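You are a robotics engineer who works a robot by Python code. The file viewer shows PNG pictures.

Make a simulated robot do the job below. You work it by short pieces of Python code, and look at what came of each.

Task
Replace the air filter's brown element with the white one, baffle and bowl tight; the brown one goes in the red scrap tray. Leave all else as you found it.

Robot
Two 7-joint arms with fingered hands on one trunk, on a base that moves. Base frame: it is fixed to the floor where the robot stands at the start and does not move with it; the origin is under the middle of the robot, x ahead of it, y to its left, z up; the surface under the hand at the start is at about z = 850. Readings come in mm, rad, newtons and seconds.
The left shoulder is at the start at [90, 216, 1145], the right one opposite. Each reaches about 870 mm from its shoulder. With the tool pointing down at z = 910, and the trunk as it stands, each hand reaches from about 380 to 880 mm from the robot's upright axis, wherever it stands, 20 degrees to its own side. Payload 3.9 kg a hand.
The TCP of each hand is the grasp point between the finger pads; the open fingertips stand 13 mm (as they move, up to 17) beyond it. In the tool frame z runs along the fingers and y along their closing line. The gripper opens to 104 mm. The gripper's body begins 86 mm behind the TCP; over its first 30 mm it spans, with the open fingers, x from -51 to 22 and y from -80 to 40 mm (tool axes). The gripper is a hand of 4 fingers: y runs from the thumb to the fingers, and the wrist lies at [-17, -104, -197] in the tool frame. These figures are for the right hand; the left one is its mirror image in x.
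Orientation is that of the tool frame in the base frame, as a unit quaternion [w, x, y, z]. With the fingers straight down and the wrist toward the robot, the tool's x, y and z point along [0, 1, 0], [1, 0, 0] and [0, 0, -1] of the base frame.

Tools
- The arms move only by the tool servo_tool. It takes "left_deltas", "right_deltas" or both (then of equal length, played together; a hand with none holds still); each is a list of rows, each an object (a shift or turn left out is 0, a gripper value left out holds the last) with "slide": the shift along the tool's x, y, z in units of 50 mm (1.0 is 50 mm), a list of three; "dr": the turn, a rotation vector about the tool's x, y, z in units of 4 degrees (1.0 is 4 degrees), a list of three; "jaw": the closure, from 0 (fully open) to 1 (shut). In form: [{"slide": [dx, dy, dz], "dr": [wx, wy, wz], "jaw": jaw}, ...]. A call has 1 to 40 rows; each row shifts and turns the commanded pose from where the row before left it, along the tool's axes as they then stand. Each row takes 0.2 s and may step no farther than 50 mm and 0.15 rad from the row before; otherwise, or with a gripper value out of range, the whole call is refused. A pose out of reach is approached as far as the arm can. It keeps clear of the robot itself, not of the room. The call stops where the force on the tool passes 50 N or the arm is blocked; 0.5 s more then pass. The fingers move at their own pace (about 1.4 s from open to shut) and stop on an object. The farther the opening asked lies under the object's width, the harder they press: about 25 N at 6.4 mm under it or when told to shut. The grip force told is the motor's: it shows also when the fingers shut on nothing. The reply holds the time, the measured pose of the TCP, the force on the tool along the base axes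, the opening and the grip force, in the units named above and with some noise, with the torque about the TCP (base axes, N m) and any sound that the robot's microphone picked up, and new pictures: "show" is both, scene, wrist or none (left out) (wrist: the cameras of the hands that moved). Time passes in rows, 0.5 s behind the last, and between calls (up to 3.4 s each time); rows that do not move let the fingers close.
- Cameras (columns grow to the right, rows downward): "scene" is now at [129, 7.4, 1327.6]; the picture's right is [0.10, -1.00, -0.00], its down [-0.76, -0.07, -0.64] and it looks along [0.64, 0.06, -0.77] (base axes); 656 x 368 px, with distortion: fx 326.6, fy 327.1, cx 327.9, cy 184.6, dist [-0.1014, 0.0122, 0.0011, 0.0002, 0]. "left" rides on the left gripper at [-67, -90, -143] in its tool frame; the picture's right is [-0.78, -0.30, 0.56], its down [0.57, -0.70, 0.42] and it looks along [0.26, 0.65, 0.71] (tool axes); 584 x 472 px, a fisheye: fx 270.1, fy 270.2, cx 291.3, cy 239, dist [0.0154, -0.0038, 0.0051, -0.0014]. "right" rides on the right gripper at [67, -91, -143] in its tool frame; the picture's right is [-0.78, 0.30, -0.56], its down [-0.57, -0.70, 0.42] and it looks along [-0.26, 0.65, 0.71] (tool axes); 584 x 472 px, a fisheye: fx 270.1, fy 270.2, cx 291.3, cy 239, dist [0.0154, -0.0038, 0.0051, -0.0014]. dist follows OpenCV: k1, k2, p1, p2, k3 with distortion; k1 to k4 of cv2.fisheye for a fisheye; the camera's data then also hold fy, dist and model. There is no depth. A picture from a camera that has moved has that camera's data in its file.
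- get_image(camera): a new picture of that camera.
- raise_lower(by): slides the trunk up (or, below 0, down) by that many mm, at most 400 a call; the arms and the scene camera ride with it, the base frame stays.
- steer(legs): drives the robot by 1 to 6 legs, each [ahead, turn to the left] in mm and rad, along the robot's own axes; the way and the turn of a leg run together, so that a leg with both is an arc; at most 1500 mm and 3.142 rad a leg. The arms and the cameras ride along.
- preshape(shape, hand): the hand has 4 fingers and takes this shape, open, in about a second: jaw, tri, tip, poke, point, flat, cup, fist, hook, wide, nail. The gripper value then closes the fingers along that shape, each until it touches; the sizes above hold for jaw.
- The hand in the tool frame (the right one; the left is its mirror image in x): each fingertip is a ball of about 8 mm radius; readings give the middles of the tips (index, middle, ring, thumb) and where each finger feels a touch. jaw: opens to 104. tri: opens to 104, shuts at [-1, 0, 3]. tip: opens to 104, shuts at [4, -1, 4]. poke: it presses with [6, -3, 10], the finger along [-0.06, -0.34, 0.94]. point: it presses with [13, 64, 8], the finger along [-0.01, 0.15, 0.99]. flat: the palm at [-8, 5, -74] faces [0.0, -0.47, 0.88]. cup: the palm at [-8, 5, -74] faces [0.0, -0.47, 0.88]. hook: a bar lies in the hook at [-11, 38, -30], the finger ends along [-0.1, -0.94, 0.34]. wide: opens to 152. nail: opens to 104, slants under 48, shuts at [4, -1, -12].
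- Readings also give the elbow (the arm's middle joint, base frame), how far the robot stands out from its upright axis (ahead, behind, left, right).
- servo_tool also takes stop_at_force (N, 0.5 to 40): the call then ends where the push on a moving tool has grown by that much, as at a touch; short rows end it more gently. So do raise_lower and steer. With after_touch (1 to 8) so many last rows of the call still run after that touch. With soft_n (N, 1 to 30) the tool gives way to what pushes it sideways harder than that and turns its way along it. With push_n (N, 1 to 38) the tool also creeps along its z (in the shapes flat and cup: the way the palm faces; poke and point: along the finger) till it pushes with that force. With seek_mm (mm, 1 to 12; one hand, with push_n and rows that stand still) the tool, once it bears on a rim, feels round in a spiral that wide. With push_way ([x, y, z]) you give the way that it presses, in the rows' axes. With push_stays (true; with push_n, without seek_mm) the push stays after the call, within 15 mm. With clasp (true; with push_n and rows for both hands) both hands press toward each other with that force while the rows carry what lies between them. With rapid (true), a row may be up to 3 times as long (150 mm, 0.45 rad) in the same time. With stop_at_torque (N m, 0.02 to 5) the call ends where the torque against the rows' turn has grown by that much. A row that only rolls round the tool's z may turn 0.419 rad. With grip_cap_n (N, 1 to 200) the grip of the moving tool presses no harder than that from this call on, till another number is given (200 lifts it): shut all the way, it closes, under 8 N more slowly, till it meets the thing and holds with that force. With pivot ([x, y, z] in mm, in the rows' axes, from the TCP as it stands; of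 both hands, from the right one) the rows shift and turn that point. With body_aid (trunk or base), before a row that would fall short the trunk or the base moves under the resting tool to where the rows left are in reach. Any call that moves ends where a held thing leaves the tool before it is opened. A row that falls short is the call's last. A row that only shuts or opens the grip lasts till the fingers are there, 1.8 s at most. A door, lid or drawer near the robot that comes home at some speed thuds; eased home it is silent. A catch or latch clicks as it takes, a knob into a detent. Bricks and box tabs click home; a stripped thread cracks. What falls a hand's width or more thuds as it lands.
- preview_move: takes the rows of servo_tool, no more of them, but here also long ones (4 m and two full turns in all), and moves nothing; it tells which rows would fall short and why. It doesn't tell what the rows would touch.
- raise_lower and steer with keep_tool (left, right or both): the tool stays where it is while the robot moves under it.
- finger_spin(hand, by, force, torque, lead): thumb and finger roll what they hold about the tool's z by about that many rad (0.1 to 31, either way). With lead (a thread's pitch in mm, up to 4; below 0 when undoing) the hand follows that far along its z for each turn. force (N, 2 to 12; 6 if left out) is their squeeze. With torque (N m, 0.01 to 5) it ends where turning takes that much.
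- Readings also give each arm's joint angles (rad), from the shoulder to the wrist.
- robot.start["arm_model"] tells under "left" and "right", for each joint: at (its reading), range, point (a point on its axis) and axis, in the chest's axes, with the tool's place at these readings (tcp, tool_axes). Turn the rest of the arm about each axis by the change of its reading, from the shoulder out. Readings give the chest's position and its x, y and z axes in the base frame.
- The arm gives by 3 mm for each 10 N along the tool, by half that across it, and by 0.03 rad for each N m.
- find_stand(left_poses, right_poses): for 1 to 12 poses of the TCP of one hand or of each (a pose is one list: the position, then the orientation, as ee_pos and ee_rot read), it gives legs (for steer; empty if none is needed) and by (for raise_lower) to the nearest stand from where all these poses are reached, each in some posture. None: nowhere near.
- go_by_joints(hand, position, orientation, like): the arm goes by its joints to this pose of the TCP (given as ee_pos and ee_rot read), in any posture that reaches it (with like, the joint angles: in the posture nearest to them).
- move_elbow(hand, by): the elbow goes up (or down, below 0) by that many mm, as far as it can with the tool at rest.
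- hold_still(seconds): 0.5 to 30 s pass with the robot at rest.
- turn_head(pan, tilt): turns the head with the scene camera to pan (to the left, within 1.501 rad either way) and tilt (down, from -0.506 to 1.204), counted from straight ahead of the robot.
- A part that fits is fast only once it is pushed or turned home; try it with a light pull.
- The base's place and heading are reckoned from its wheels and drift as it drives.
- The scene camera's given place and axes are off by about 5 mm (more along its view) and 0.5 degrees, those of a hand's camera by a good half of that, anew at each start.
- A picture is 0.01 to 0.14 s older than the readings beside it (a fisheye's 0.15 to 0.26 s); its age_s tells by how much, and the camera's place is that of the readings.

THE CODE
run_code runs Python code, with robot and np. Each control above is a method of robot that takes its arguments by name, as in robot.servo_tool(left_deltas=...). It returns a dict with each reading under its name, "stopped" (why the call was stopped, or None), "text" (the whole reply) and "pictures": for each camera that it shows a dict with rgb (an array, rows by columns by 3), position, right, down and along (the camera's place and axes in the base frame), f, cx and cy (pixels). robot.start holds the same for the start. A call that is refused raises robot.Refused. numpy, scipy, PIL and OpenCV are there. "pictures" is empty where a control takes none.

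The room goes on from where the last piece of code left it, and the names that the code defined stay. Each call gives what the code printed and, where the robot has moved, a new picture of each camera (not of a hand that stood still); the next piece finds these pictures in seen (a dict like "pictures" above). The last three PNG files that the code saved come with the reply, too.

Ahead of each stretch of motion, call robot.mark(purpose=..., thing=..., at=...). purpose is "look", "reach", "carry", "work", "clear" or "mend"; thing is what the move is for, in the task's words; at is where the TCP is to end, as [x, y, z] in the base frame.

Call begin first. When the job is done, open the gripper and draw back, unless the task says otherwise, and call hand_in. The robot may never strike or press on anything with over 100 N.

Request:
begin()

```text
The code runs in /workdir/runs/start0.
time: 0.0
left_ee_pos: [578.5, 9.5, 1183.2]
left_ee_rot: [0.0, 0.707, 0.707, 0.0]
left_wrist_force: [0.5, -0.5, -0.1]
left_moment: [0.0, 0.0, 0.03]
left_gripper_width: 103.7
left_grasp_force: 0.0
left_shape: jaw
left_fingertips: [[-12.5, 58.9, 2.5], [10.9, 59.9, 4.0], [34.4, 59.7, -0.5], [0.0, -59.3, 1.2]]
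left_joint angles: [1.717, 0.799, -0.874, 1.412, -1.922, 1.723, -2.248]
left_elbow: [349.4, 313.3, 1233.9]
right_ee_pos: [374.9, -338.9, 1183.3]
right_ee_rot: [0.0, 0.707, 0.707, 0.0]
right_wrist_force: [0.0, 0.5, -0.2]
right_moment: [0.01, 0.0, -0.02]
right_gripper_width: 103.6
right_grasp_force: 0.1
right_shape: jaw
right_fingertips: [[11.9, 58.7, 3.0], [-10.6, 59.7, 3.6], [-34.4, 58.5, 0.3], [-0.1, -60.0, 1.1]]
right_joint angles: [0.049, 1.522, 0.871, 1.984, -1.506, 1.838, -2.742]
right_elbow: [92.0, -511.6, 1132.7]
trunk travel left (down, up): [-575.0, 365.0]
robot x, y, heading: [0.2, 0.3, 0.003]
stands out: [655.0, 235.0, 390.0, 577.0]
chest position: [0.5, 0.2, 1121.6]
chest axes: [[1.0, 0.0, -0.0002], [0.0, 1.0, 0.0001], [0.0002, -0.0001, 1.0]]
head pan, tilt: [0.098, 0.874]
at 0 s; pictures: scene, right, left
```

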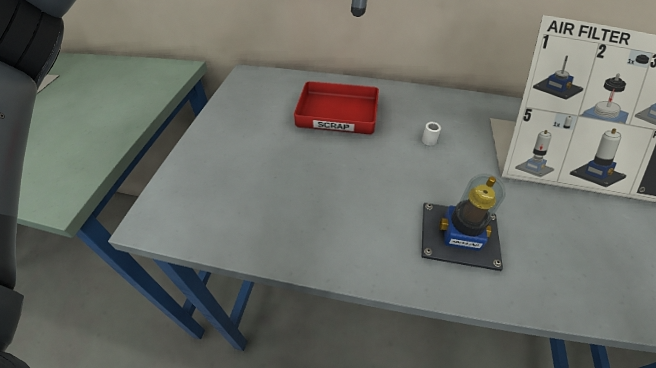

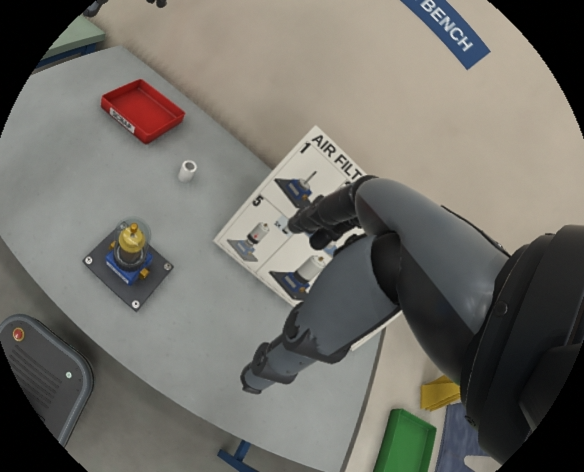

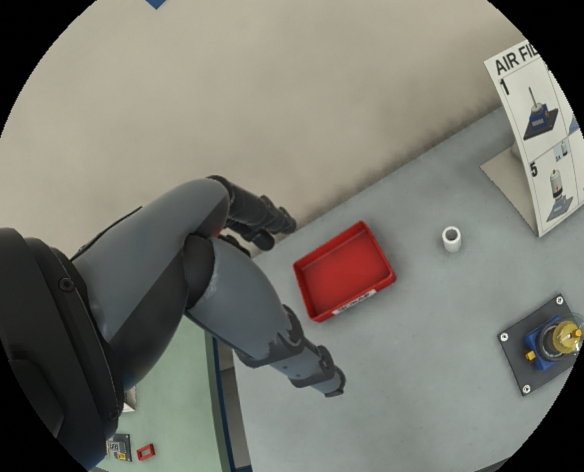

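```python
from PIL import Image
import cv2, json
print(robot.start.keys())
for k,v in robot.start['pictures'].items():
    print(k,{a:b for a,b in v.items() if a!='rgb'})
print(robot.start['arm_model'])
def save(rgb,name,box=None,s=3):
    im=Image.fromarray(rgb)
    if box: im=im.crop(box)
    im=im.resize((int(im.width*s),int(im.height*s)),Image.BICUBIC); im.save(name)
P=robot.start['pictures']
save(P['scene']['rgb'],'a.png',(400,0,656,290),4)
save(P['right']['rgb'],'b.png',(60,100,400,340),4)
```

```text
dict_keys(['stopped', 'text', 'time', 'left_ee_pos', 'left_ee_rot', 'left_wrist_force', 'left_moment', 'left_gripper_width', 'left_grasp_force', 'left_shape', 'left_fingertips', 'left_joint angles', 'left_elbow', 'right_ee_pos', 'right_ee_rot', 'right_wrist_force', 'right_moment', 'right_gripper_width', 'right_grasp_force', 'right_shape', 'right_fingertips', 'right_joint angles', 'right_elbow', 'trunk travel left (down, up)', 'robot x, y, heading', 'stands out', 'chest position', 'chest axes', 'head pan, tilt', 'pictures', 'arm_model'])
scene {'position': array([ 129. ,    7.4, 1327.6]), 'right': array([ 9.690e-02, -9.953e-01, -1.000e-04]), 'down': array([-0.7635, -0.0743, -0.6415]), 'along': array([ 0.6384,  0.0623, -0.7672]), 'f': 326.6, 'cx': 327.9, 'cy': 184.6, 'fy': 327.1, 'dist': array([-0.1014,  0.0122,  0.0011,  0.0002,  0.    ]), 'model': 'radial', 'age_s': 0.049}
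right {'position': array([ 283.5, -272.6, 1326.1]), 'right': array([ 0.2976, -0.7758,  0.5564]), 'down': array([-0.7017, -0.5729, -0.4235]), 'along': array([ 0.6473, -0.2644, -0.7149]), 'f': 270.1, 'cx': 291.3, 'cy': 239.0, 'fy': 270.2, 'dist': array([ 0.0154, -0.0038,  0.0051, -0.0014]), 'model': 'fisheye', 'age_s': 0.195}
left {'position': array([ 486.6,  -55.9, 1326.3]), 'right': array([-0.2966, -0.7761, -0.5565]), 'down': array([-0.7023,  0.5721, -0.4236]), 'along': array([ 0.6472,  0.2651, -0.7147]), 'f': 270.1, 'cx': 291.3, 'cy': 239.0, 'fy': 270.2, 'dist': array([ 0.0154, -0.0038,  0.0051, -0.0014]), 'model': 'fisheye', 'age_s': 0.212}
{'left': {'at': [1.71705, 0.79954, -0.87424, 1.41249, -1.92213, 1.72334, -2.24851], 'range': [[-1.15192, 2.96706], [-0.40143, 2.56563], [-2.56563, 2.56563], [0.03491, 2.51327], [-2.86234, 2.86234], [-2.00713, 2.00713], [-3.00197, 3.00197]], 'point': [[69.8, 153.7, 0.1], [90.1, 216.2, 22.5], [165.5, 252.6, 45.4], [349.3, 312.4, 112.5], [417.6, 244.8, 172.1], [472.8, 27.7, 257.8], [505.9, 27.7, 213.9]], 'axis': [[0.0, -0.9554, -0.2954], [-0.1459, -0.2923, 0.9452], [-0.8684, -0.4198, -0.2638], [0.4159, -0.3272, -0.8485], [-0.4034, 0.7698, -0.4946], [0.622, 0.6272, 0.4688], [-0.6019, 0.0002, 0.7985]], 'slides': [False, False, False, False, False, False, False], 'tcp': [577.3, 10.9, 61.3], 'tool_axes': [[0.0, 1.0, -0.0002], [1.0, 0.0, 0.0002], [0.0002, -0.0002, -1.0]]}, 'right': {'at': [0.04957, 1.52228, 0.87005, 1.98357, -1.50552, 1.83836, -2.74226], 'range': [[-1.15192, 2.96706], [-0.40143, 2.56563], [-2.56563, 2.56563], [0.03491, 2.51327], [-2.86234, 2.86234], [-2.00713, 2.00713], [-3.00197, 3.00197]], 'point': [[69.8, -153.4, 0.1], [70.8, -222.9, 0.1], [72.3, -309.5, -4.0], [93.9, -512.5, 9.9], [161.6, -499.2, 99.4], [270.0, -355.5,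 257.9], [303.1, -355.5, 213.9]], 'axis': [[0.0, -0.9553, 0.2956], [-0.9988, -0.0147, -0.0476], [0.017, -0.9987, -0.0481], [-0.7936, -0.0427, 0.6069], [0.5503, 0.3752, 0.7459], [-0.3107, 0.9212, -0.2341], [0.6019, 0.0001, -0.7986]], 'slides': [False, False, False, False, False, False, False], 'tcp': [374.5, -338.7, 61.3], 'tool_axes': [[-0.0003, 1.0, -0.0001], [1.0, 0.0003, 0.0001], [0.0001, -0.0001, -1.0]]}}
at 0 s; pictures: a.png, b.png
```

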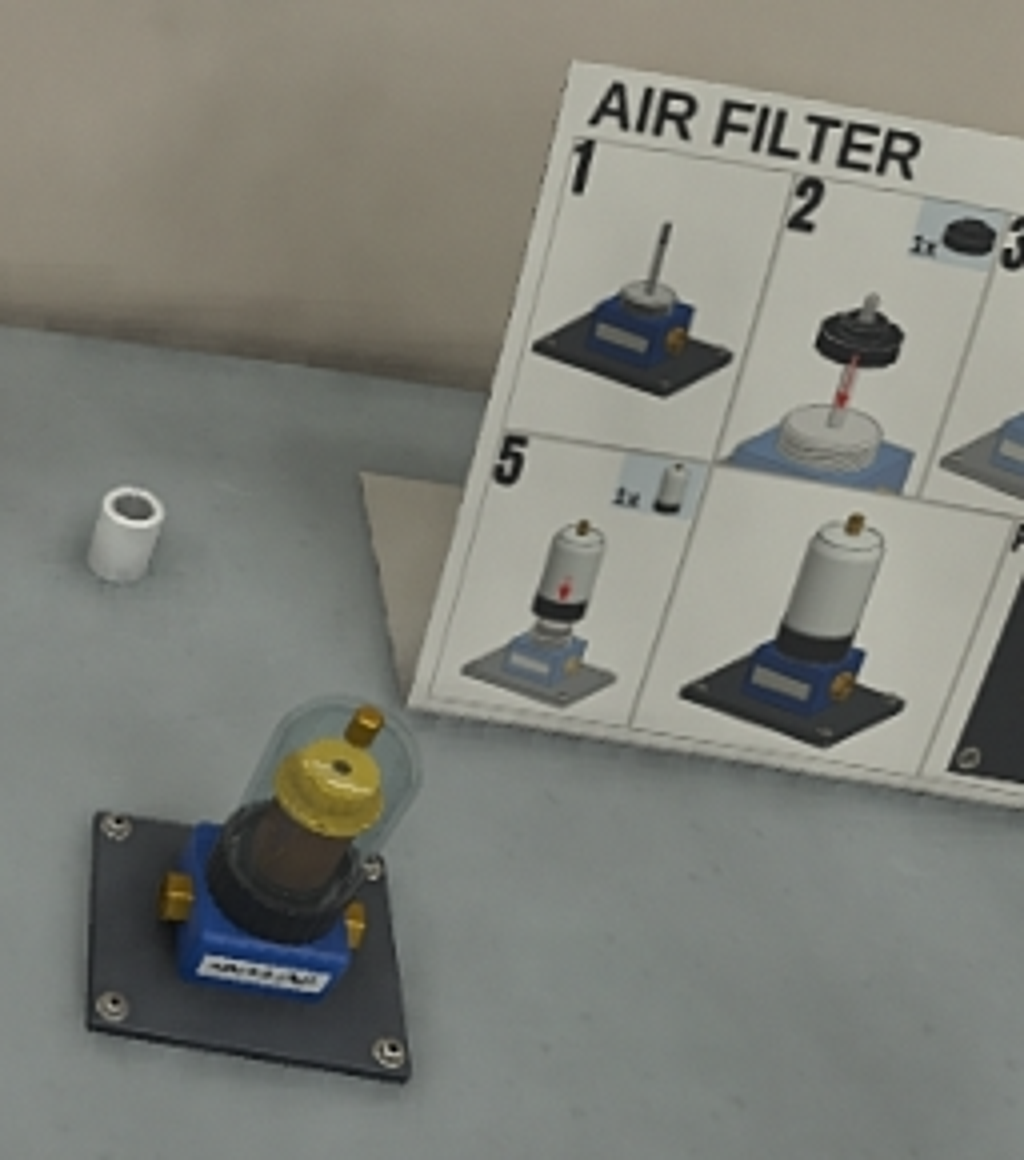

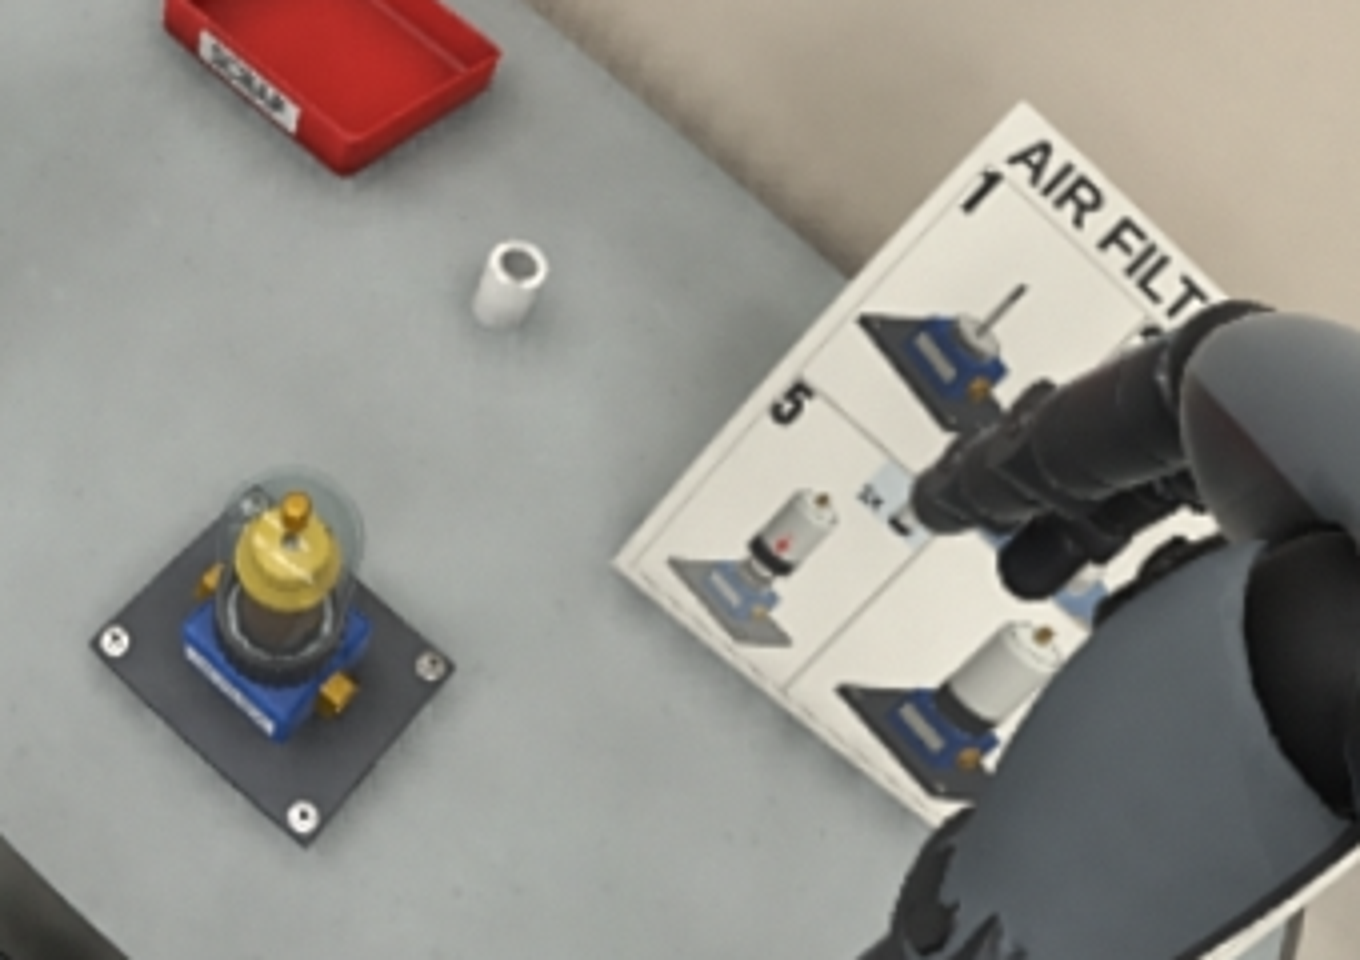

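```python
robot.mark(purpose="look", thing="air filter and its instruction card", at=[375,-339,1183])
r=robot.turn_head(pan=-0.6, tilt=0.72)
print(r['text'])
S1=r['pictures']['scene']
save(S1['rgb'],'a.png',None,2)
```

```text
time: 1.5
left_ee_pos: [578.5, 9.4, 1183.2]
left_ee_rot: [0.0, 0.707, 0.707, 0.0]
left_wrist_force: [-0.2, -0.3, -0.6]
left_moment: [0.0, -0.01, -0.01]
left_gripper_width: 103.7
left_grasp_force: 0.0
left_shape: jaw
left_fingertips: [[-12.5, 58.9, 2.5], [10.9, 59.9, 4.0], [34.4, 59.7, -0.5], [0.0, -59.3, 1.2]]
left_joint angles: [1.717, 0.799, -0.874, 1.412, -1.922, 1.723, -2.248]
left_elbow: [349.3, 310.0, 1235.0]
right_ee_pos: [374.8, -338.9, 1183.3]
right_ee_rot: [0.0, 0.707, 0.707, 0.0]
right_wrist_force: [-0.2, 0.8, -0.4]
right_moment: [-0.03, -0.03, 0.03]
right_gripper_width: 103.6
right_grasp_force: 0.0
right_shape: jaw
right_fingertips: [[11.9, 58.7, 3.0], [-10.6, 59.7, 3.6], [-34.4, 58.5, 0.3], [-0.1, -60.0, 1.1]]
right_joint angles: [0.049, 1.522, 0.871, 1.984, -1.506, 1.838, -2.742]
right_elbow: [92.0, -511.6, 1132.7]
trunk travel left (down, up): [-575.0, 365.0]
robot x, y, heading: [0.2, 0.3, 0.003]
stands out: [655.0, 235.0, 390.0, 577.0]
chest position: [0.5, 0.2, 1121.6]
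chest axes: [[1.0, 0.0, -0.0002], [0.0, 1.0, 0.0001], [0.0002, -0.0001, 1.0]]
head pan, tilt: [-0.599, 0.719]
at 1 s; pictures: scene, a.png
```

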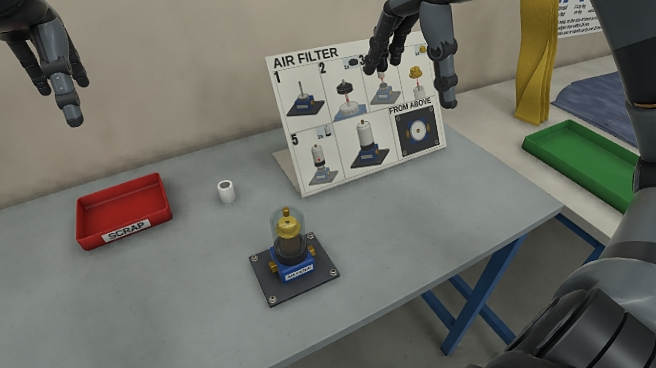

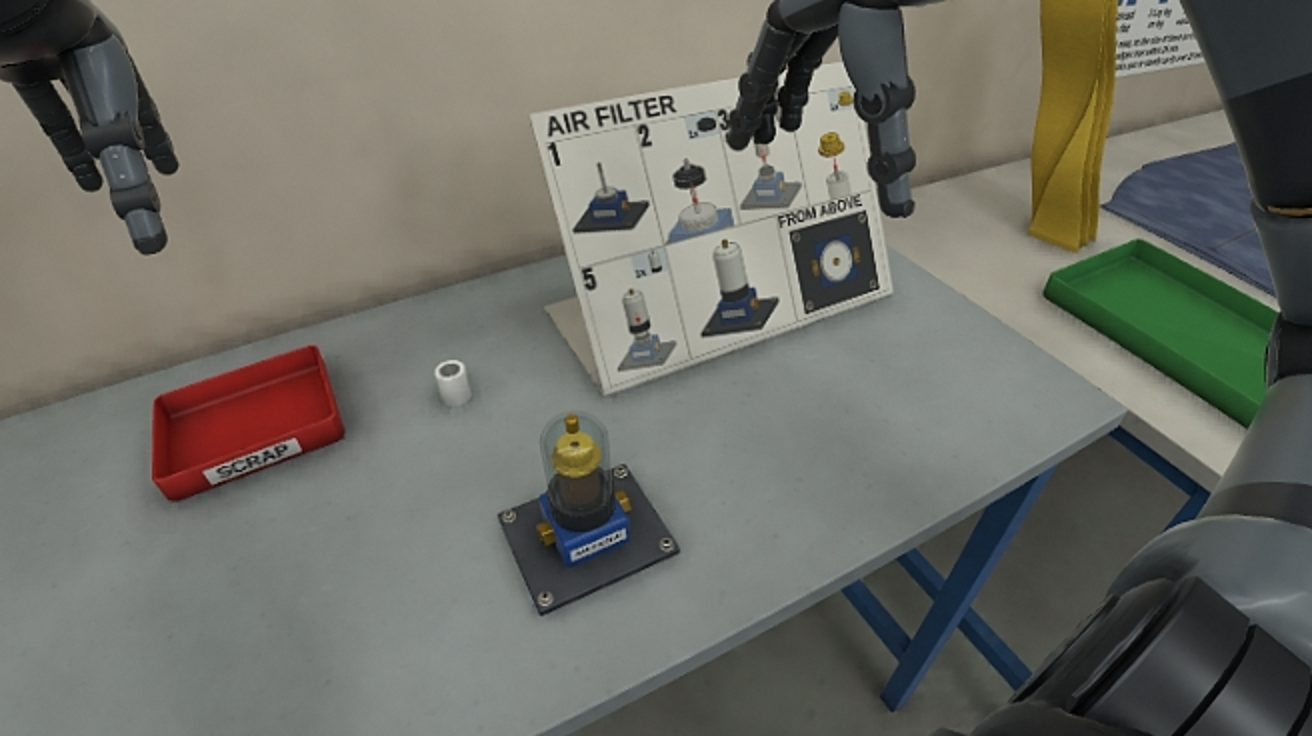

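```python
def avg(cam,n=6):
    ims=[];p=None
    for i in range(n):
        r=robot.get_image(camera=cam); p=r['pictures'][cam]; ims.append(p['rgb'].astype(np.float32))
    p=dict(p); p['rgb']=np.clip(np.mean(ims,0),0,255).astype(np.uint8); return p
S1=avg('scene'); R0=avg('right'); L0=avg('left')
S0=robot.start['pictures']['scene']
save(S1['rgb'],'a.png',(260,30,460,205),6)
save(S1['rgb'],'b.png',(240,195,350,315),9)
save(R0['rgb'],'c.png',(75,205,185,320),9)
```

```text
at 1 s; pictures: a.png, b.png, c.png
```

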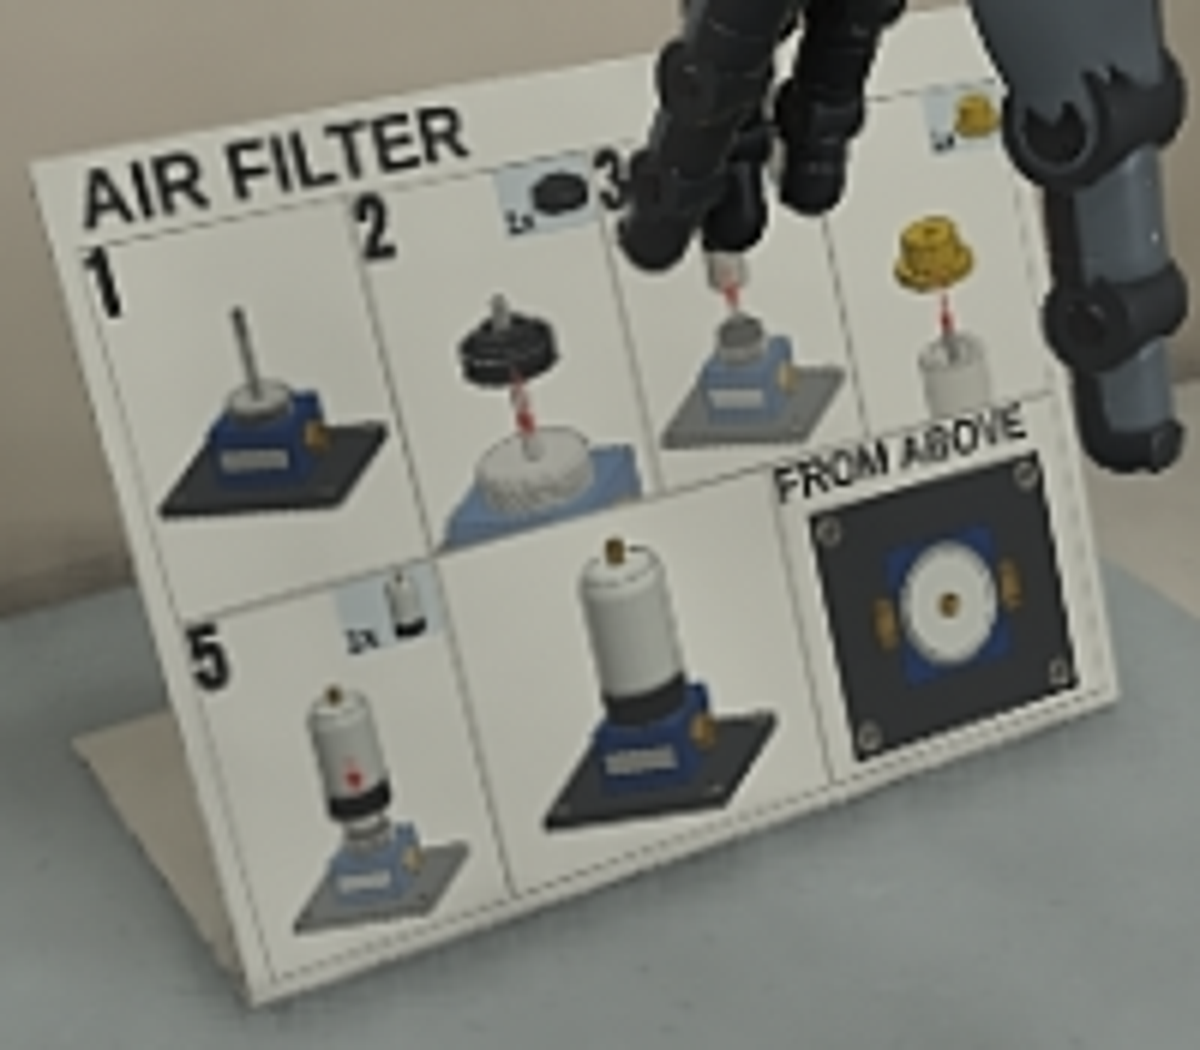

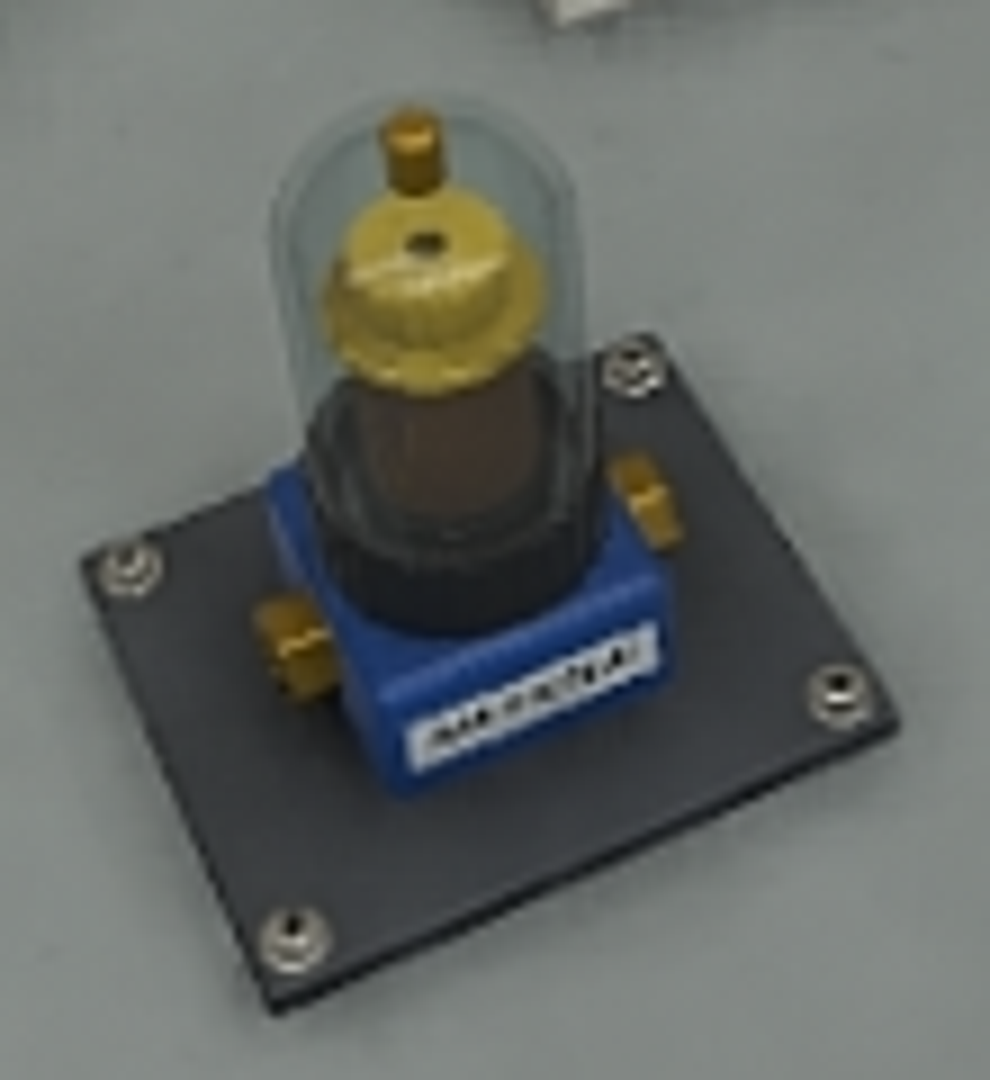

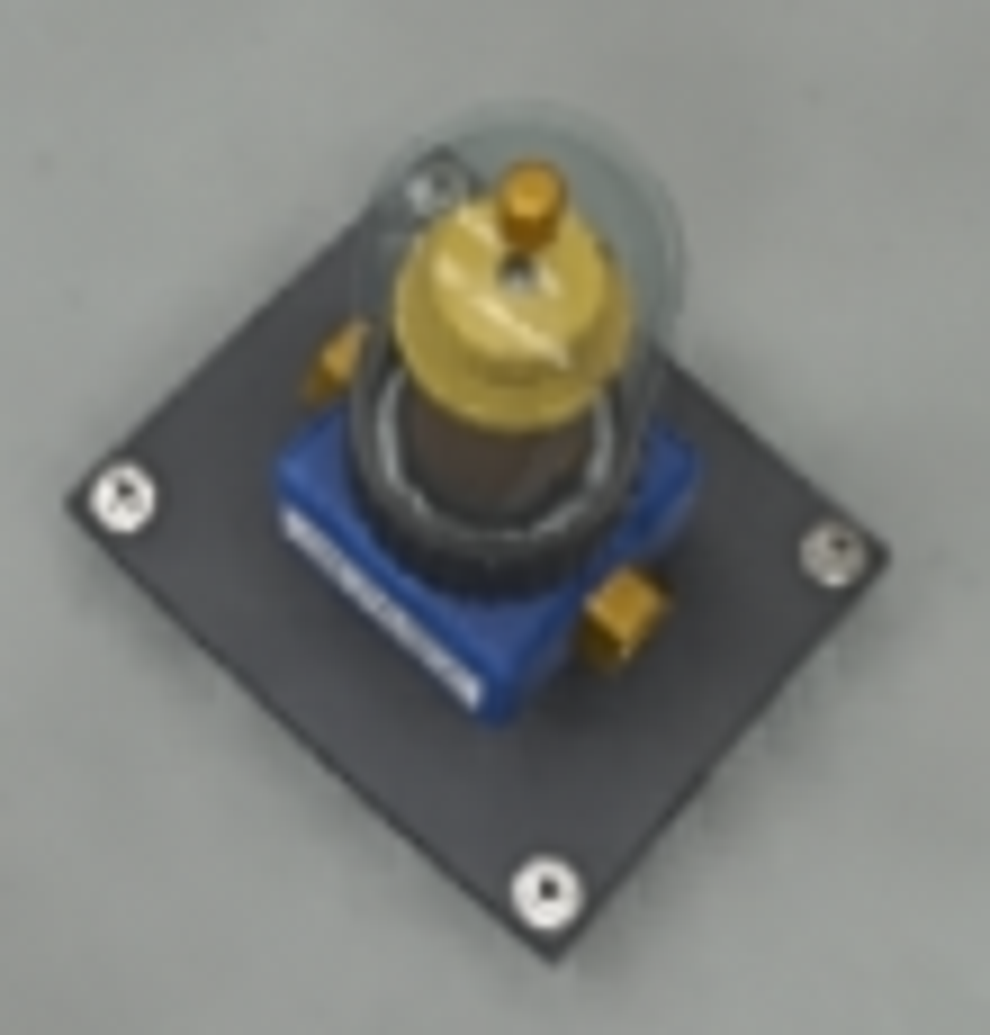

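```python
from scipy.spatial.transform import Rotation as Rot
from scipy.optimize import least_squares
def proj(c,X):
    X=np.atleast_2d(np.array(X,float)); d=X-c['position']
    x=d@c['right']; y=d@c['down']; z=d@c['along']
    k=c['dist']
    if c['model']=='fisheye':
        rr=np.hypot(x,y); th=np.arctan2(rr,z)
        td=th*(1+k[0]*th**2+k[1]*th**4+k[2]*th**6+k[3]*th**8)
        u=td*x/np.maximum(rr,1e-9); v=td*y/np.maximum(rr,1e-9)
    else:
        a=x/z;b=y/z;r2=a*a+b*b; f=1+k[0]*r2+k[1]*r2**2+k[4]*r2**3
        u=a*f+2*k[2]*a*b+k[3]*(r2+2*a*a); v=b*f+k[2]*(r2+2*b*b)+2*k[3]*a*b
    return np.stack([c['f']*u+c['cx'],c['fy']*v+c['cy']],1)
def ray(c,uv):
    u=(uv[0]-c['cx'])/c['f']; v=(uv[1]-c['cy'])/c['fy']; k=c['dist']
    if c['model']=='fisheye':
        td=np.hypot(u,v); th=td
        for i in range(20): th=td/(1+k[0]*th**2+k[1]*th**4+k[2]*th**6+k[3]*th**8)
        d=np.array([np.sin(th)*u/td,np.sin(th)*v/td,np.cos(th)])
    else:
        a,b=u,v
        for i in range(30):
            r2=a*a+b*b; f=1+k[0]*r2+k[1]*r2**2+k[4]*r2**3
            a=(u-2*k[2]*a*b-k[3]*(r2+2*a*a))/f; b=(v-k[2]*(r2+2*b*b)-2*k[3]*a*b)/f
        d=np.array([a,b,1.])
    D=d[0]*c['right']+d[1]*c['down']+d[2]*c['along']; return D/np.linalg.norm(D)
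def onz(c,uv,z):
    D=ray(c,uv); return c['position']+D*(z-c['position'][2])/D[2]
def tri(obs):
    A=np.zeros((3,3));b=np.zeros(3)
    for c,uv in obs:
        D=ray(c,uv); M=np.eye(3)-np.outer(D,D); A+=M; b+=M@c['position']
    X=np.linalg.solve(A,b)
    return X.round(1),[ (proj(c,X)[0]-uv).round(1) for c,uv in obs]
def Z(box,s): # zoomed px -> image px
    return lambda x,y: np.array([box[0]+(x+0.5)/s-0.5, box[1]+(y+0.5)/s-0.5])
zs1=Z((240,195),9); zr=Z((75,205),9); zs0=Z((400,0),4)
save(L0['rgb'],'a.png',(484,285,584,405),9)
save(L0['rgb'],'b.png',(280,205,480,335),6)
for n,a,b,c in [('FL',(295,938),(122,497),(112,1005)),('FR',(840,695),(546,892),(389,1052)),('BR',(633,368),(832,552),(372,868)),('BL',(130,567),(436,187),(116,826)),('drain top',(411,128),(532,187),(369,716)),('baffle hole',(426,243),(517,275),(342,767))]:
    print(n,tri([(S1,zs1(*a)),(R0,zr(*b)),(S0,zs0(*c))]))
```

```text
FL (array([ 394. , -126.9,  862.5]), [array([ 0. , -0.4]), array([-0.1,  0.5]), array([-0.5, -0.1])])
FR (array([ 382.2, -237.4,  861.7]), [array([ 0.1, -0.6]), array([-0.1,  0.7]), array([-0.8, -0.2])])
BR (array([ 470.6, -247.1,  864.9]), [array([ 0.4, -0.8]), array([-0.3,  1. ]), array([-1.2, -0.5])])
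BL (array([ 483.7, -136.5,  864.1]), [array([-0.2, -0.5]), array([-0.2,  1. ]), array([-0.5, -0.4])])
drain top (array([ 434.7, -187.1,  999.6]), [array([ 0.1, -0.4]), array([-0.2,  0.6]), array([-0.5, -0.2])])
baffle hole (array([ 434. , -187.3,  972.6]), [array([ 0.3, -0.4]), array([-0.2,  0.4]), array([-0.6, -0.1])])
at 1 s; pictures: a.png, b.png
```

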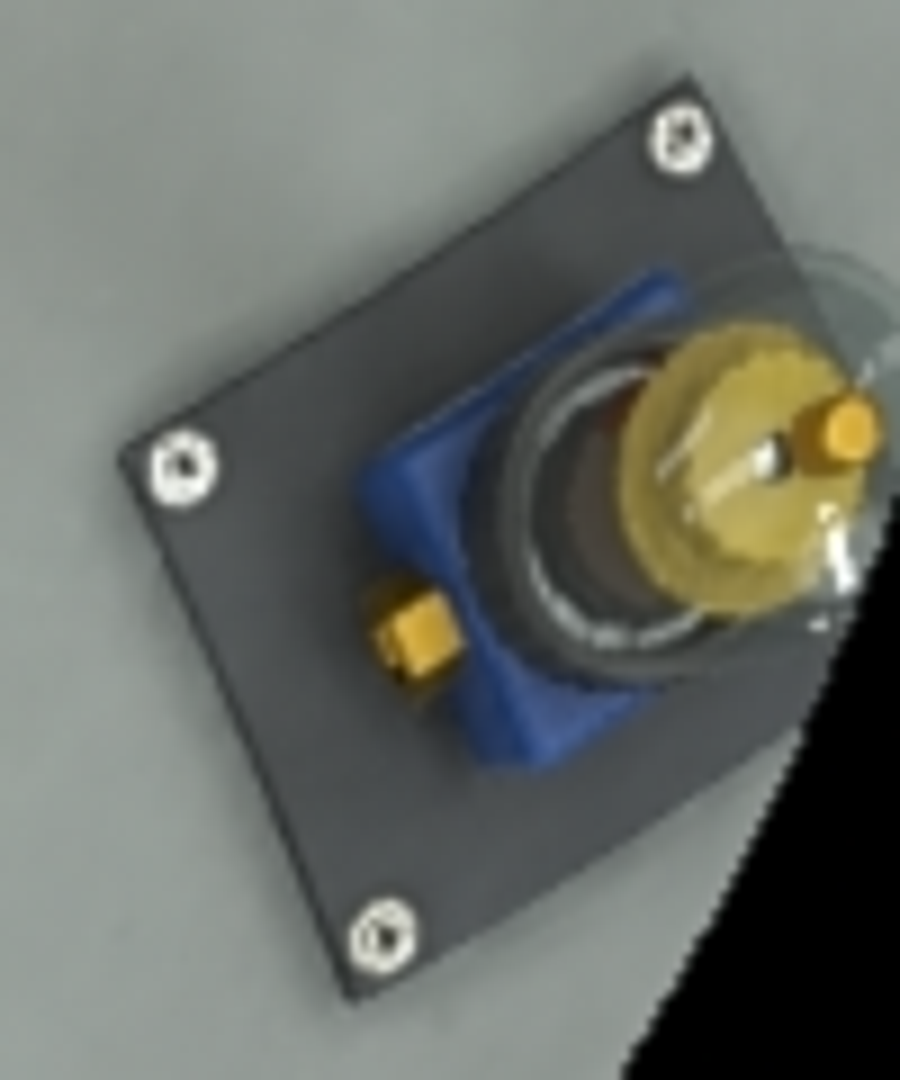

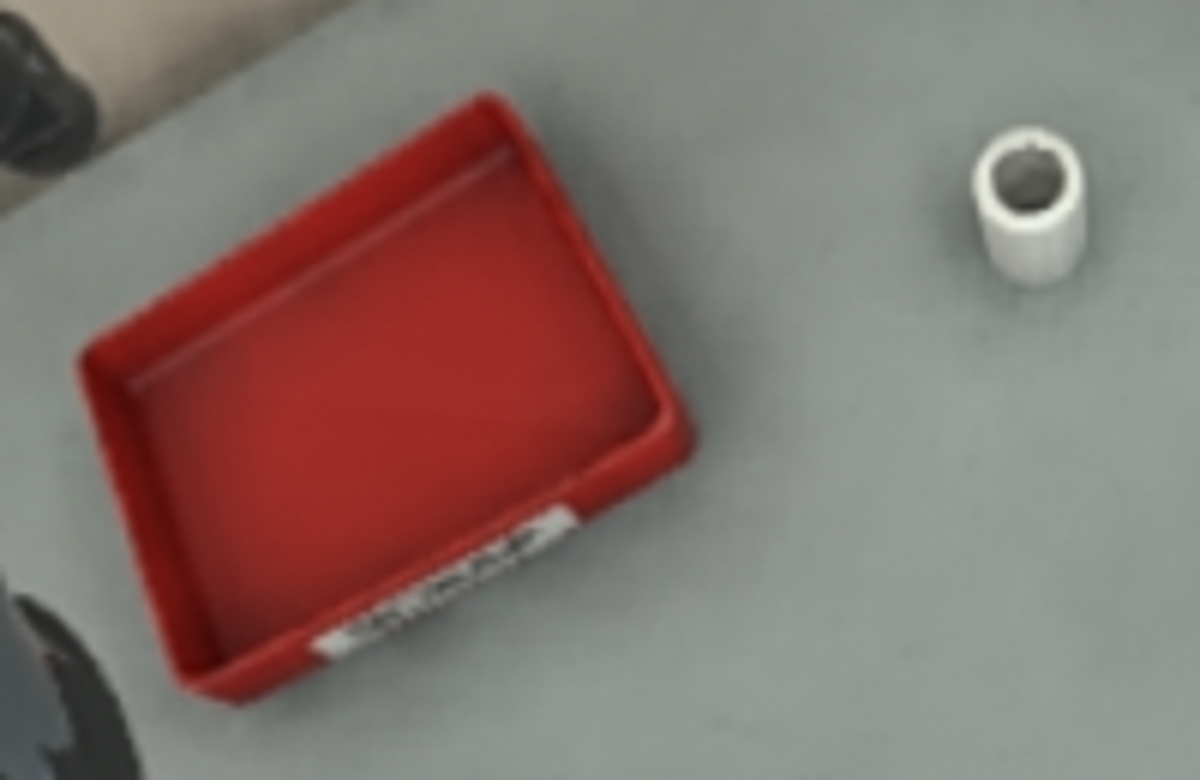

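```python
zl=Z((484,285),9); zl2=Z((280,205),6); zr2=Z((60,100),4); z2=Z((0,0),2)
for n,a,b,c,d in [('FL',(295,938),(122,497),(112,1005),(384,936)),('BR',(633,368),(832,552),(372,868),(680,138)),('BL',(130,567),(436,187),(116,826),(183,467)),('drain top',(411,128),(532,187),(369,716),(848,430)),('baffle hole',(426,243),(517,275),(342,767),(775,457))]:
    print(n,tri([(S1,zs1(*a)),(R0,zr(*b)),(S0,zs0(*c)),(L0,zl(*d))]), 'RL only',tri([(R0,zr(*b)),(L0,zl(*d))])[0])
print('white top',tri([(S1,z2(451,369)),(R0,zr2(518,264)),(S0,zs0(133,507)),(L0,zl2(1029,178))]))
print('white top RL',tri([(R0,zr2(518,264)),(L0,zl2(1029,178))]))
for uv in [(85,362),(488,97),(675,415),(188,685)]: print(onz(L0,zl2(*uv),880).round())
def overlay(c,circles,box,s,name,pts=()):
    im=Image.fromarray(c['rgb']).crop(box); im=im.resize((int(im.width*s),int(im.height*s)),Image.BICUBIC); a=np.array(im)
    t=np.linspace(0,2*np.pi,60)
    for (x,y,z,r) in circles:
        uv=proj(c,np.stack([x+r*np.cos(t),y+r*np.sin(t),z+0*t],1)); q=((uv-np.array(box[:2])+0.5)*s-0.5)
        for p in q: cv2.circle(a,(int(round(p[0])),int(round(p[1]))),1,(255,0,0),-1)
    for X in pts:
        p=((proj(c,X)[0]-np.array(box[:2])+0.5)*s-0.5); cv2.drawMarker(a,(int(round(p[0])),int(round(p[1]))),(0,255,0),cv2.MARKER_CROSS,14,1)
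    if name: Image.fromarray(a).save(name)
    return a
cx,cy=434,-187.2
C=[(cx,cy,896,25),(cx,cy,912,25),(cx,cy,975,24),(cx,cy,972.6,13),(cx,cy,958,18),(cx,cy,999.6,4.5)]
overlay(S1,C,(240,195,350,315),9,'a.png')
overlay(R0,C,(75,205,185,320),9,'b.png')
overlay(L0,C,(484,285,584,405),9,'c.png')
```

```text
FL (array([ 394.4, -127.8,  862.2]), [array([ 0.4, -0.8]), array([0.4, 0.7]), array([ 0.1, -0.2]), array([-1.2,  1.3])]) RL only [ 394.8 -128.8  866.6]
BR (array([ 472.3, -248.4,  863.1]), [array([ 0.6, -1. ]), array([0.7, 1.1]), array([-1.1, -0.7]), array([-0.6,  1.6])]) RL only [ 472.6 -247.6  868. ]
BL (array([ 485. , -137.6,  862.8]), [array([ 0.2, -0.8]), array([0.6, 1.2]), array([-0.1, -0.6]), array([-1.1,  1.7])]) RL only [ 484.8 -138.1  868.9]
drain top (array([ 434.1, -187.7, 1000.7]), [array([ 0.5, -0.9]), array([0. , 0.8]), array([ 0.3, -0.4]), array([-1.6,  1.4])]) RL only [ 434.1 -188.3 1004. ]
baffle hole (array([ 433.8, -188. ,  973.2]), [array([ 0.7, -0.9]), array([0.2, 0.6]), array([ 0.1, -0.3]), array([-1.4,  1.5])]) RL only [ 433.8 -188.6  976.4]
white top (array([ 670.9, -159.6,  891.8]), [array([-0.6, -0.8]), array([0.8, 1.1]), array([ 0.2, -0.3]), array([-0.5,  2. ])])
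white top RL (array([ 668.5, -159.4,  898.3]), [array([ 1. , -0.3]), array([-0. ,  1.4])])
[825. 128. 880.]
[818. -45. 880.]
[683. -39. 880.]
[694. 136. 880.]
at 1 s; pictures: a.png, b.png, c.png
```

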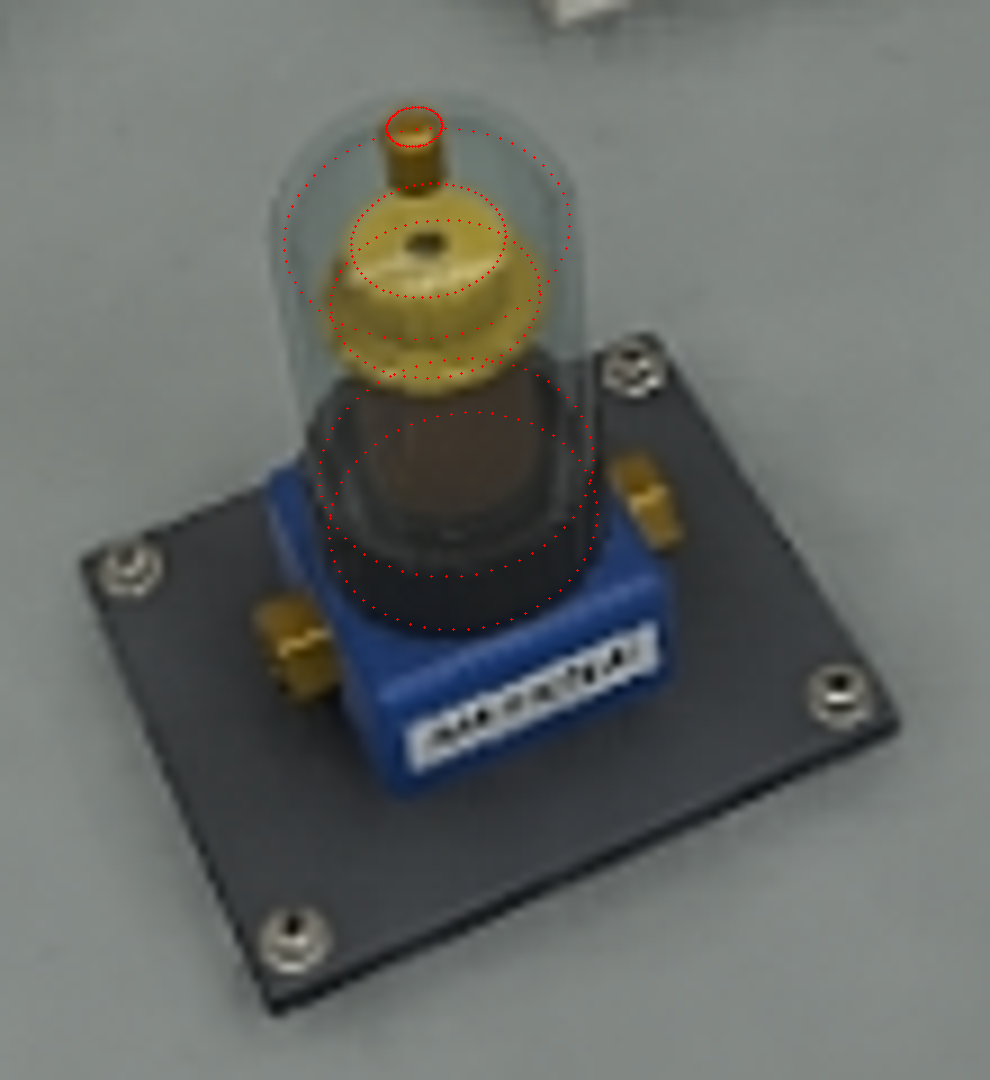

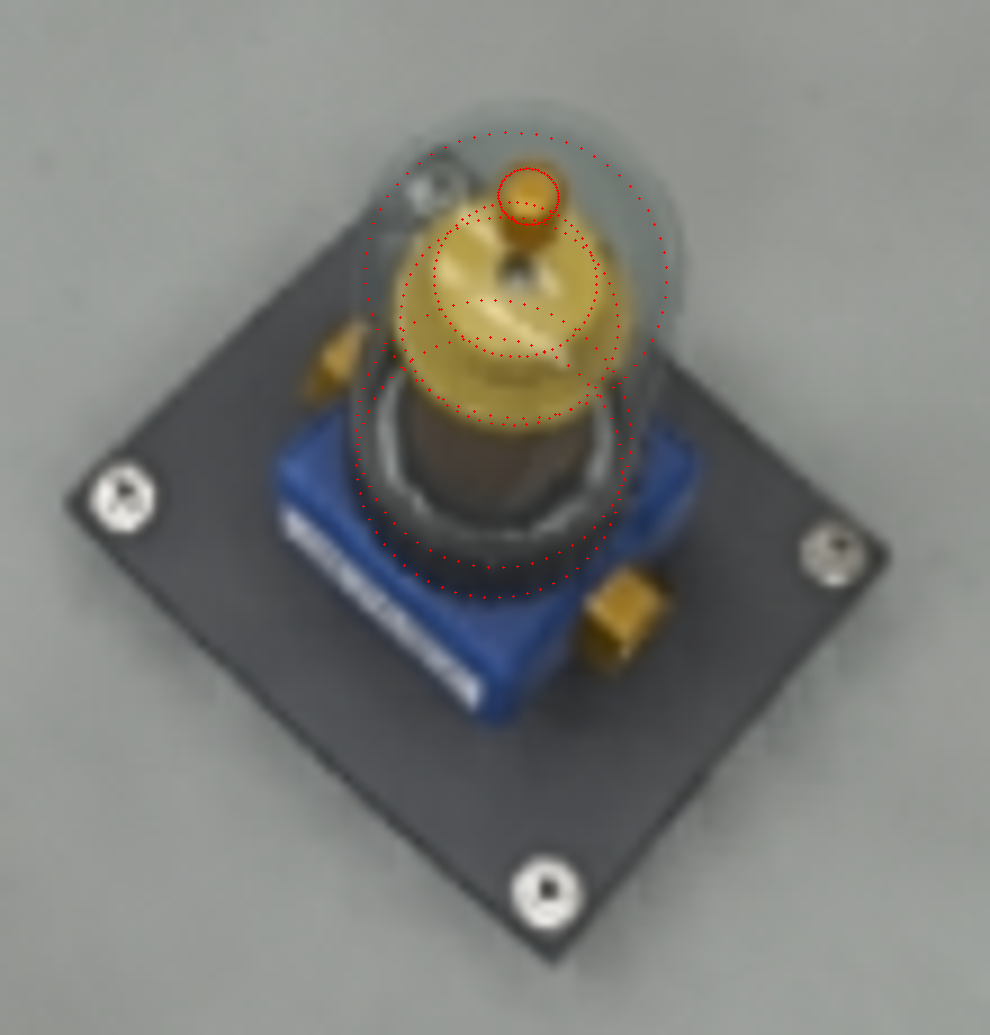

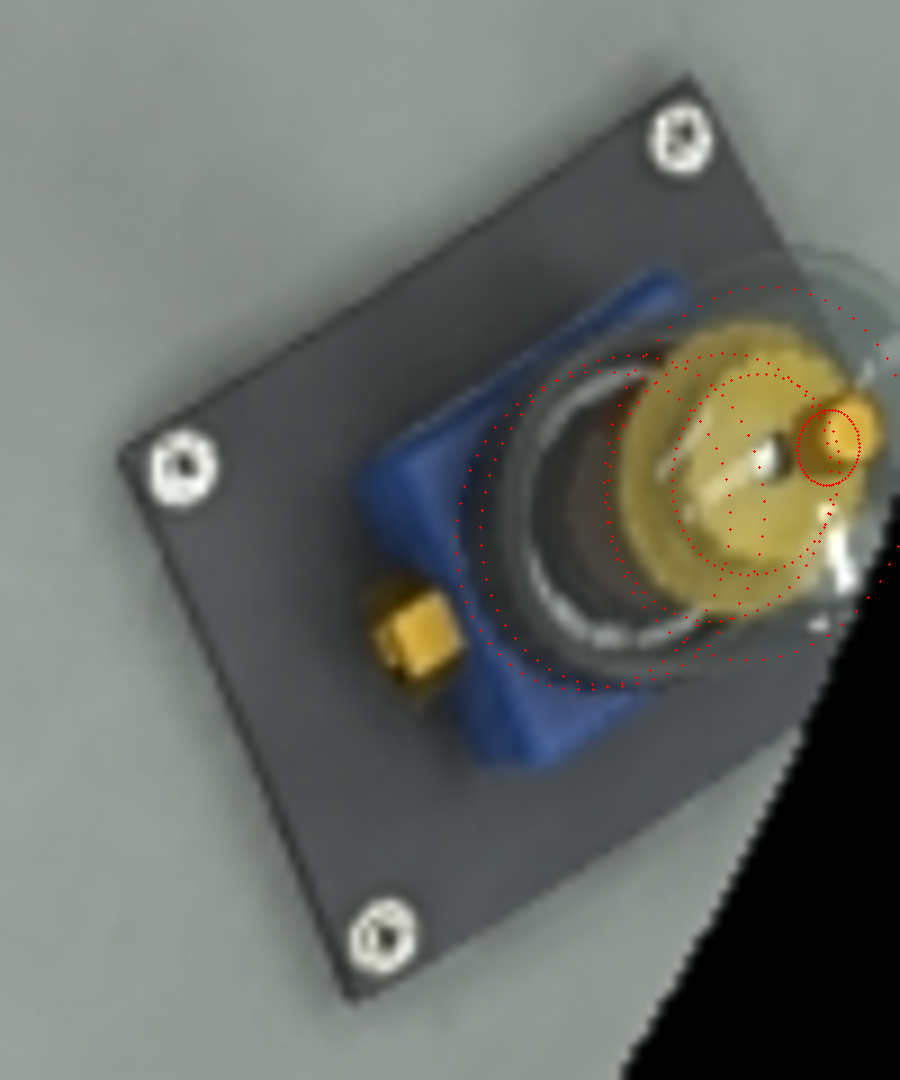

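```python
RD=np.array([[0,1,0],[1,0,0],[0,0,-1.]])
def Ry(deg): return Rot.from_euler('z',deg,degrees=True).as_matrix()@RD
def q2R(q): return Rot.from_quat([q[1],q[2],q[3],q[0]]).as_matrix()
def R2q(R):
    q=Rot.from_matrix(R).as_quat(); return [q[3],q[0],q[1],q[2]]
def yawof(R):
    M=R@RD.T; return np.degrees(np.arctan2(M[1,0]-M[0,1],M[0,0]+M[1,1]))
st={'r':r}
def pose(h,r=None):
    r=r or st['r']; return np.array(r[h+'_ee_pos'],float),q2R(r[h+'_ee_rot'])
def rows_from(p0,R0_,poses,jaws=None):
    rows=[];p,R=np.array(p0,float),R0_
    for i,(q,Q) in enumerate(poses):
        row={'slide':list(map(float,R.T@(np.array(q,float)-p)/50)),'dr':list(map(float,Rot.from_matrix(R.T@Q).as_rotvec()/np.radians(4)))}
        if jaws is not None and jaws[i] is not None: row['jaw']=float(jaws[i])
        rows.append(row); p,R=np.array(q,float),Q
    return rows
p,R=pose('right')
for y0 in [0,30]:
  for sgn in [1,-1]:
    ps=[([434,-188,1040],Ry(y0)),([434,-188,962],Ry(y0))]+[([434,-188,962],Ry(y0+sgn*a)) for a in range(15,211,15)]
    o=robot.preview_move(right_deltas=rows_from(p,R,ps))
    print(y0,sgn,o['text'])
print(o.keys())
```

```text
0 1 right hand would fall short: row 5, 6, 7, 8, 9, 10, 11, 12, 13, 14, 15, 16 (row 5: joint 7 at its end (1 is at the shoulder); short by 1.0 mm and 0.244 rad; another posture of the arm reaches the last pose; with body_aid the robot looks for a place from which the rows are in reach)
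right fingertips at the last pose, as now bent (base frame): [[389.0, -228.0, 959.0], [376.0, -208.0, 958.0], [365.0, -187.0, 962.0], [486.0, -158.0, 961.0]]
0 -1 right hand would fall short: row 7, 8, 9, 10, 11, 12, 13, 14, 15, 16 (row 7: joint 1, 2 at its end (1 is at the shoulder); short by 2.0 mm and 0.105 rad; another posture of the arm reaches the last pose; with body_aid the robot looks for a place from which the rows are in reach)
right fingertips at the last pose, as now bent (base frame): [[377.0, -169.0, 959.0], [387.0, -148.0, 958.0], [400.0, -128.0, 962.0], [486.0, -218.0, 961.0]]
30 1 right hand would fall short: row 3, 4, 5, 6, 7, 8, 9, 10, 11, 12, 13, 14 (row 3: joint 7 at its end (1 is at the shoulder); short by 1.0 mm and 0.175 rad; another posture of the arm reaches the last pose; with body_aid the robot looks for a place from which the rows are in reach)
right fingertips at the last pose, as now bent (base frame): [[415.0, -245.0, 959.0], [394.0, -234.0, 958.0], [374.0, -222.0, 962.0], [464.0, -136.0, 961.0]]
30 -1 every row is in reach
right fingertips at the last pose, as now bent (base frame): [[375.0, -200.0, 959.0], [374.0, -177.0, 958.0], [375.0, -153.0, 962.0], [494.0, -188.0, 961.0]]
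dict_keys(['stopped', 'text', 'every row is in reach', 'right fingertips at the last pose, as now bent (base frame)', 'pictures'])
at 1 s; pictures: scene
```

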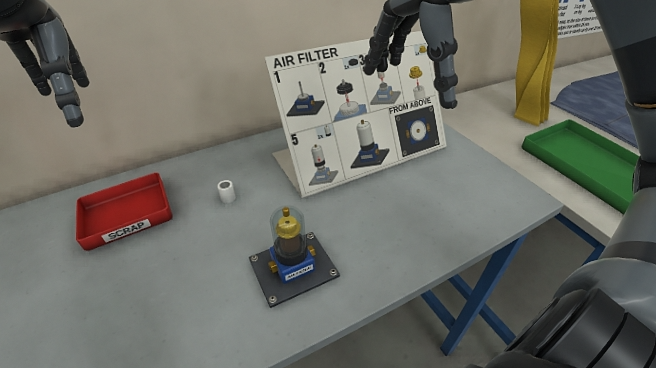

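```python
AM=robot.start['arm_model']
def fk(h,q,chest=np.array([0.5,0.2,1121.6]),full=False):
    m=AM[h]; R=np.eye(3); t=np.zeros(3); pts=[]
    for i in range(7):
        a=np.array(m['axis'][i]); a=a/np.linalg.norm(a); p=np.array(m['point'][i])
        pts.append(R@p+t+chest)
        Ri=Rot.from_rotvec(a*(q[i]-m['at'][i])).as_matrix()
        t=t+R@(p-Ri@p); R=R@Ri
    P=R@np.array(m['tcp'])+t+chest; Q=R@np.array(m['tool_axes']).T
    return (P,Q,pts) if full else (P,Q)
def ik(h,P,Q,q0,chest=np.array([0.5,0.2,1121.6]),w=0.02):
    rg=np.array(AM[h]['range']); q0=np.clip(q0,rg[:,0]+0.031,rg[:,1]-0.031)
    def f(q):
        p,R=fk(h,q,chest); return np.r_[(p-P)/100,Rot.from_matrix(R@Q.T).as_rotvec(),w*(q-q0)]
    s=least_squares(f,q0,bounds=(rg[:,0]+0.03,rg[:,1]-0.03)); e=f(s.x)
    return s.x,np.linalg.norm(e[:3])*100,np.linalg.norm(e[3:6])
np.set_printoptions(suppress=True,precision=2,linewidth=170)
q=np.array(r['right_joint angles'])
q1,e1,e2=ik('right',np.array([434,-188,962]),Ry(0),q)
for sg in [1,-1]:
    q=q1
    for a in range(0,200,15):
        q,e1,e2=ik('right',np.array([434,-188,962]),Ry(sg*a),q)
        print(sg*a,q,round(e1,1),round(e2,3),fk('right',q,full=True)[2][3].round())
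        if e2>0.1: break
```

```text
0 [-0.57  2.16  0.72  2.28 -1.7   0.91 -2.02] 0.0 0.0 [ 133. -459. 1275.]
15 [-0.6   2.05  0.7   2.25 -1.6   0.79 -2.44] 0.0 0.0 [ 118. -477. 1251.]
30 [-0.66  2.    0.68  2.19 -1.38  0.69 -2.93] 0.0 0.001 [ 111. -484. 1238.]
45 [-1.11  2.    1.14  2.19 -1.49  0.73 -2.97] 4.4 0.192 [ 115. -485. 1233.]
0 [-0.57  2.16  0.72  2.28 -1.7   0.91 -2.02] 0.0 0.0 [ 133. -459. 1275.]
-15 [-0.56  2.3   0.75  2.27 -1.71  1.04 -1.67] 0.0 0.0 [ 152. -433. 1301.]
-30 [-0.58  2.44  0.78  2.22 -1.65  1.15 -1.39] 0.0 0.0 [ 172. -403. 1322.]
-45 [-0.67  2.54  0.88  2.15 -1.58  1.31 -1.17] 0.0 0.0 [ 195. -383. 1324.]
-60 [-1.01  2.54  1.21  2.05 -1.63  1.59 -0.97] 0.1 0.002 [ 228. -392. 1286.]
-75 [-1.12  2.54  1.3   1.98 -1.58  1.68 -0.79] 2.9 0.065 [ 236. -396. 1271.]
-90 [-1.12  2.54  1.28  1.93 -1.47  1.69 -0.61] 6.0 0.135 [ 236. -396. 1271.]
at 1 s; pictures: none, as the robot has not moved
```

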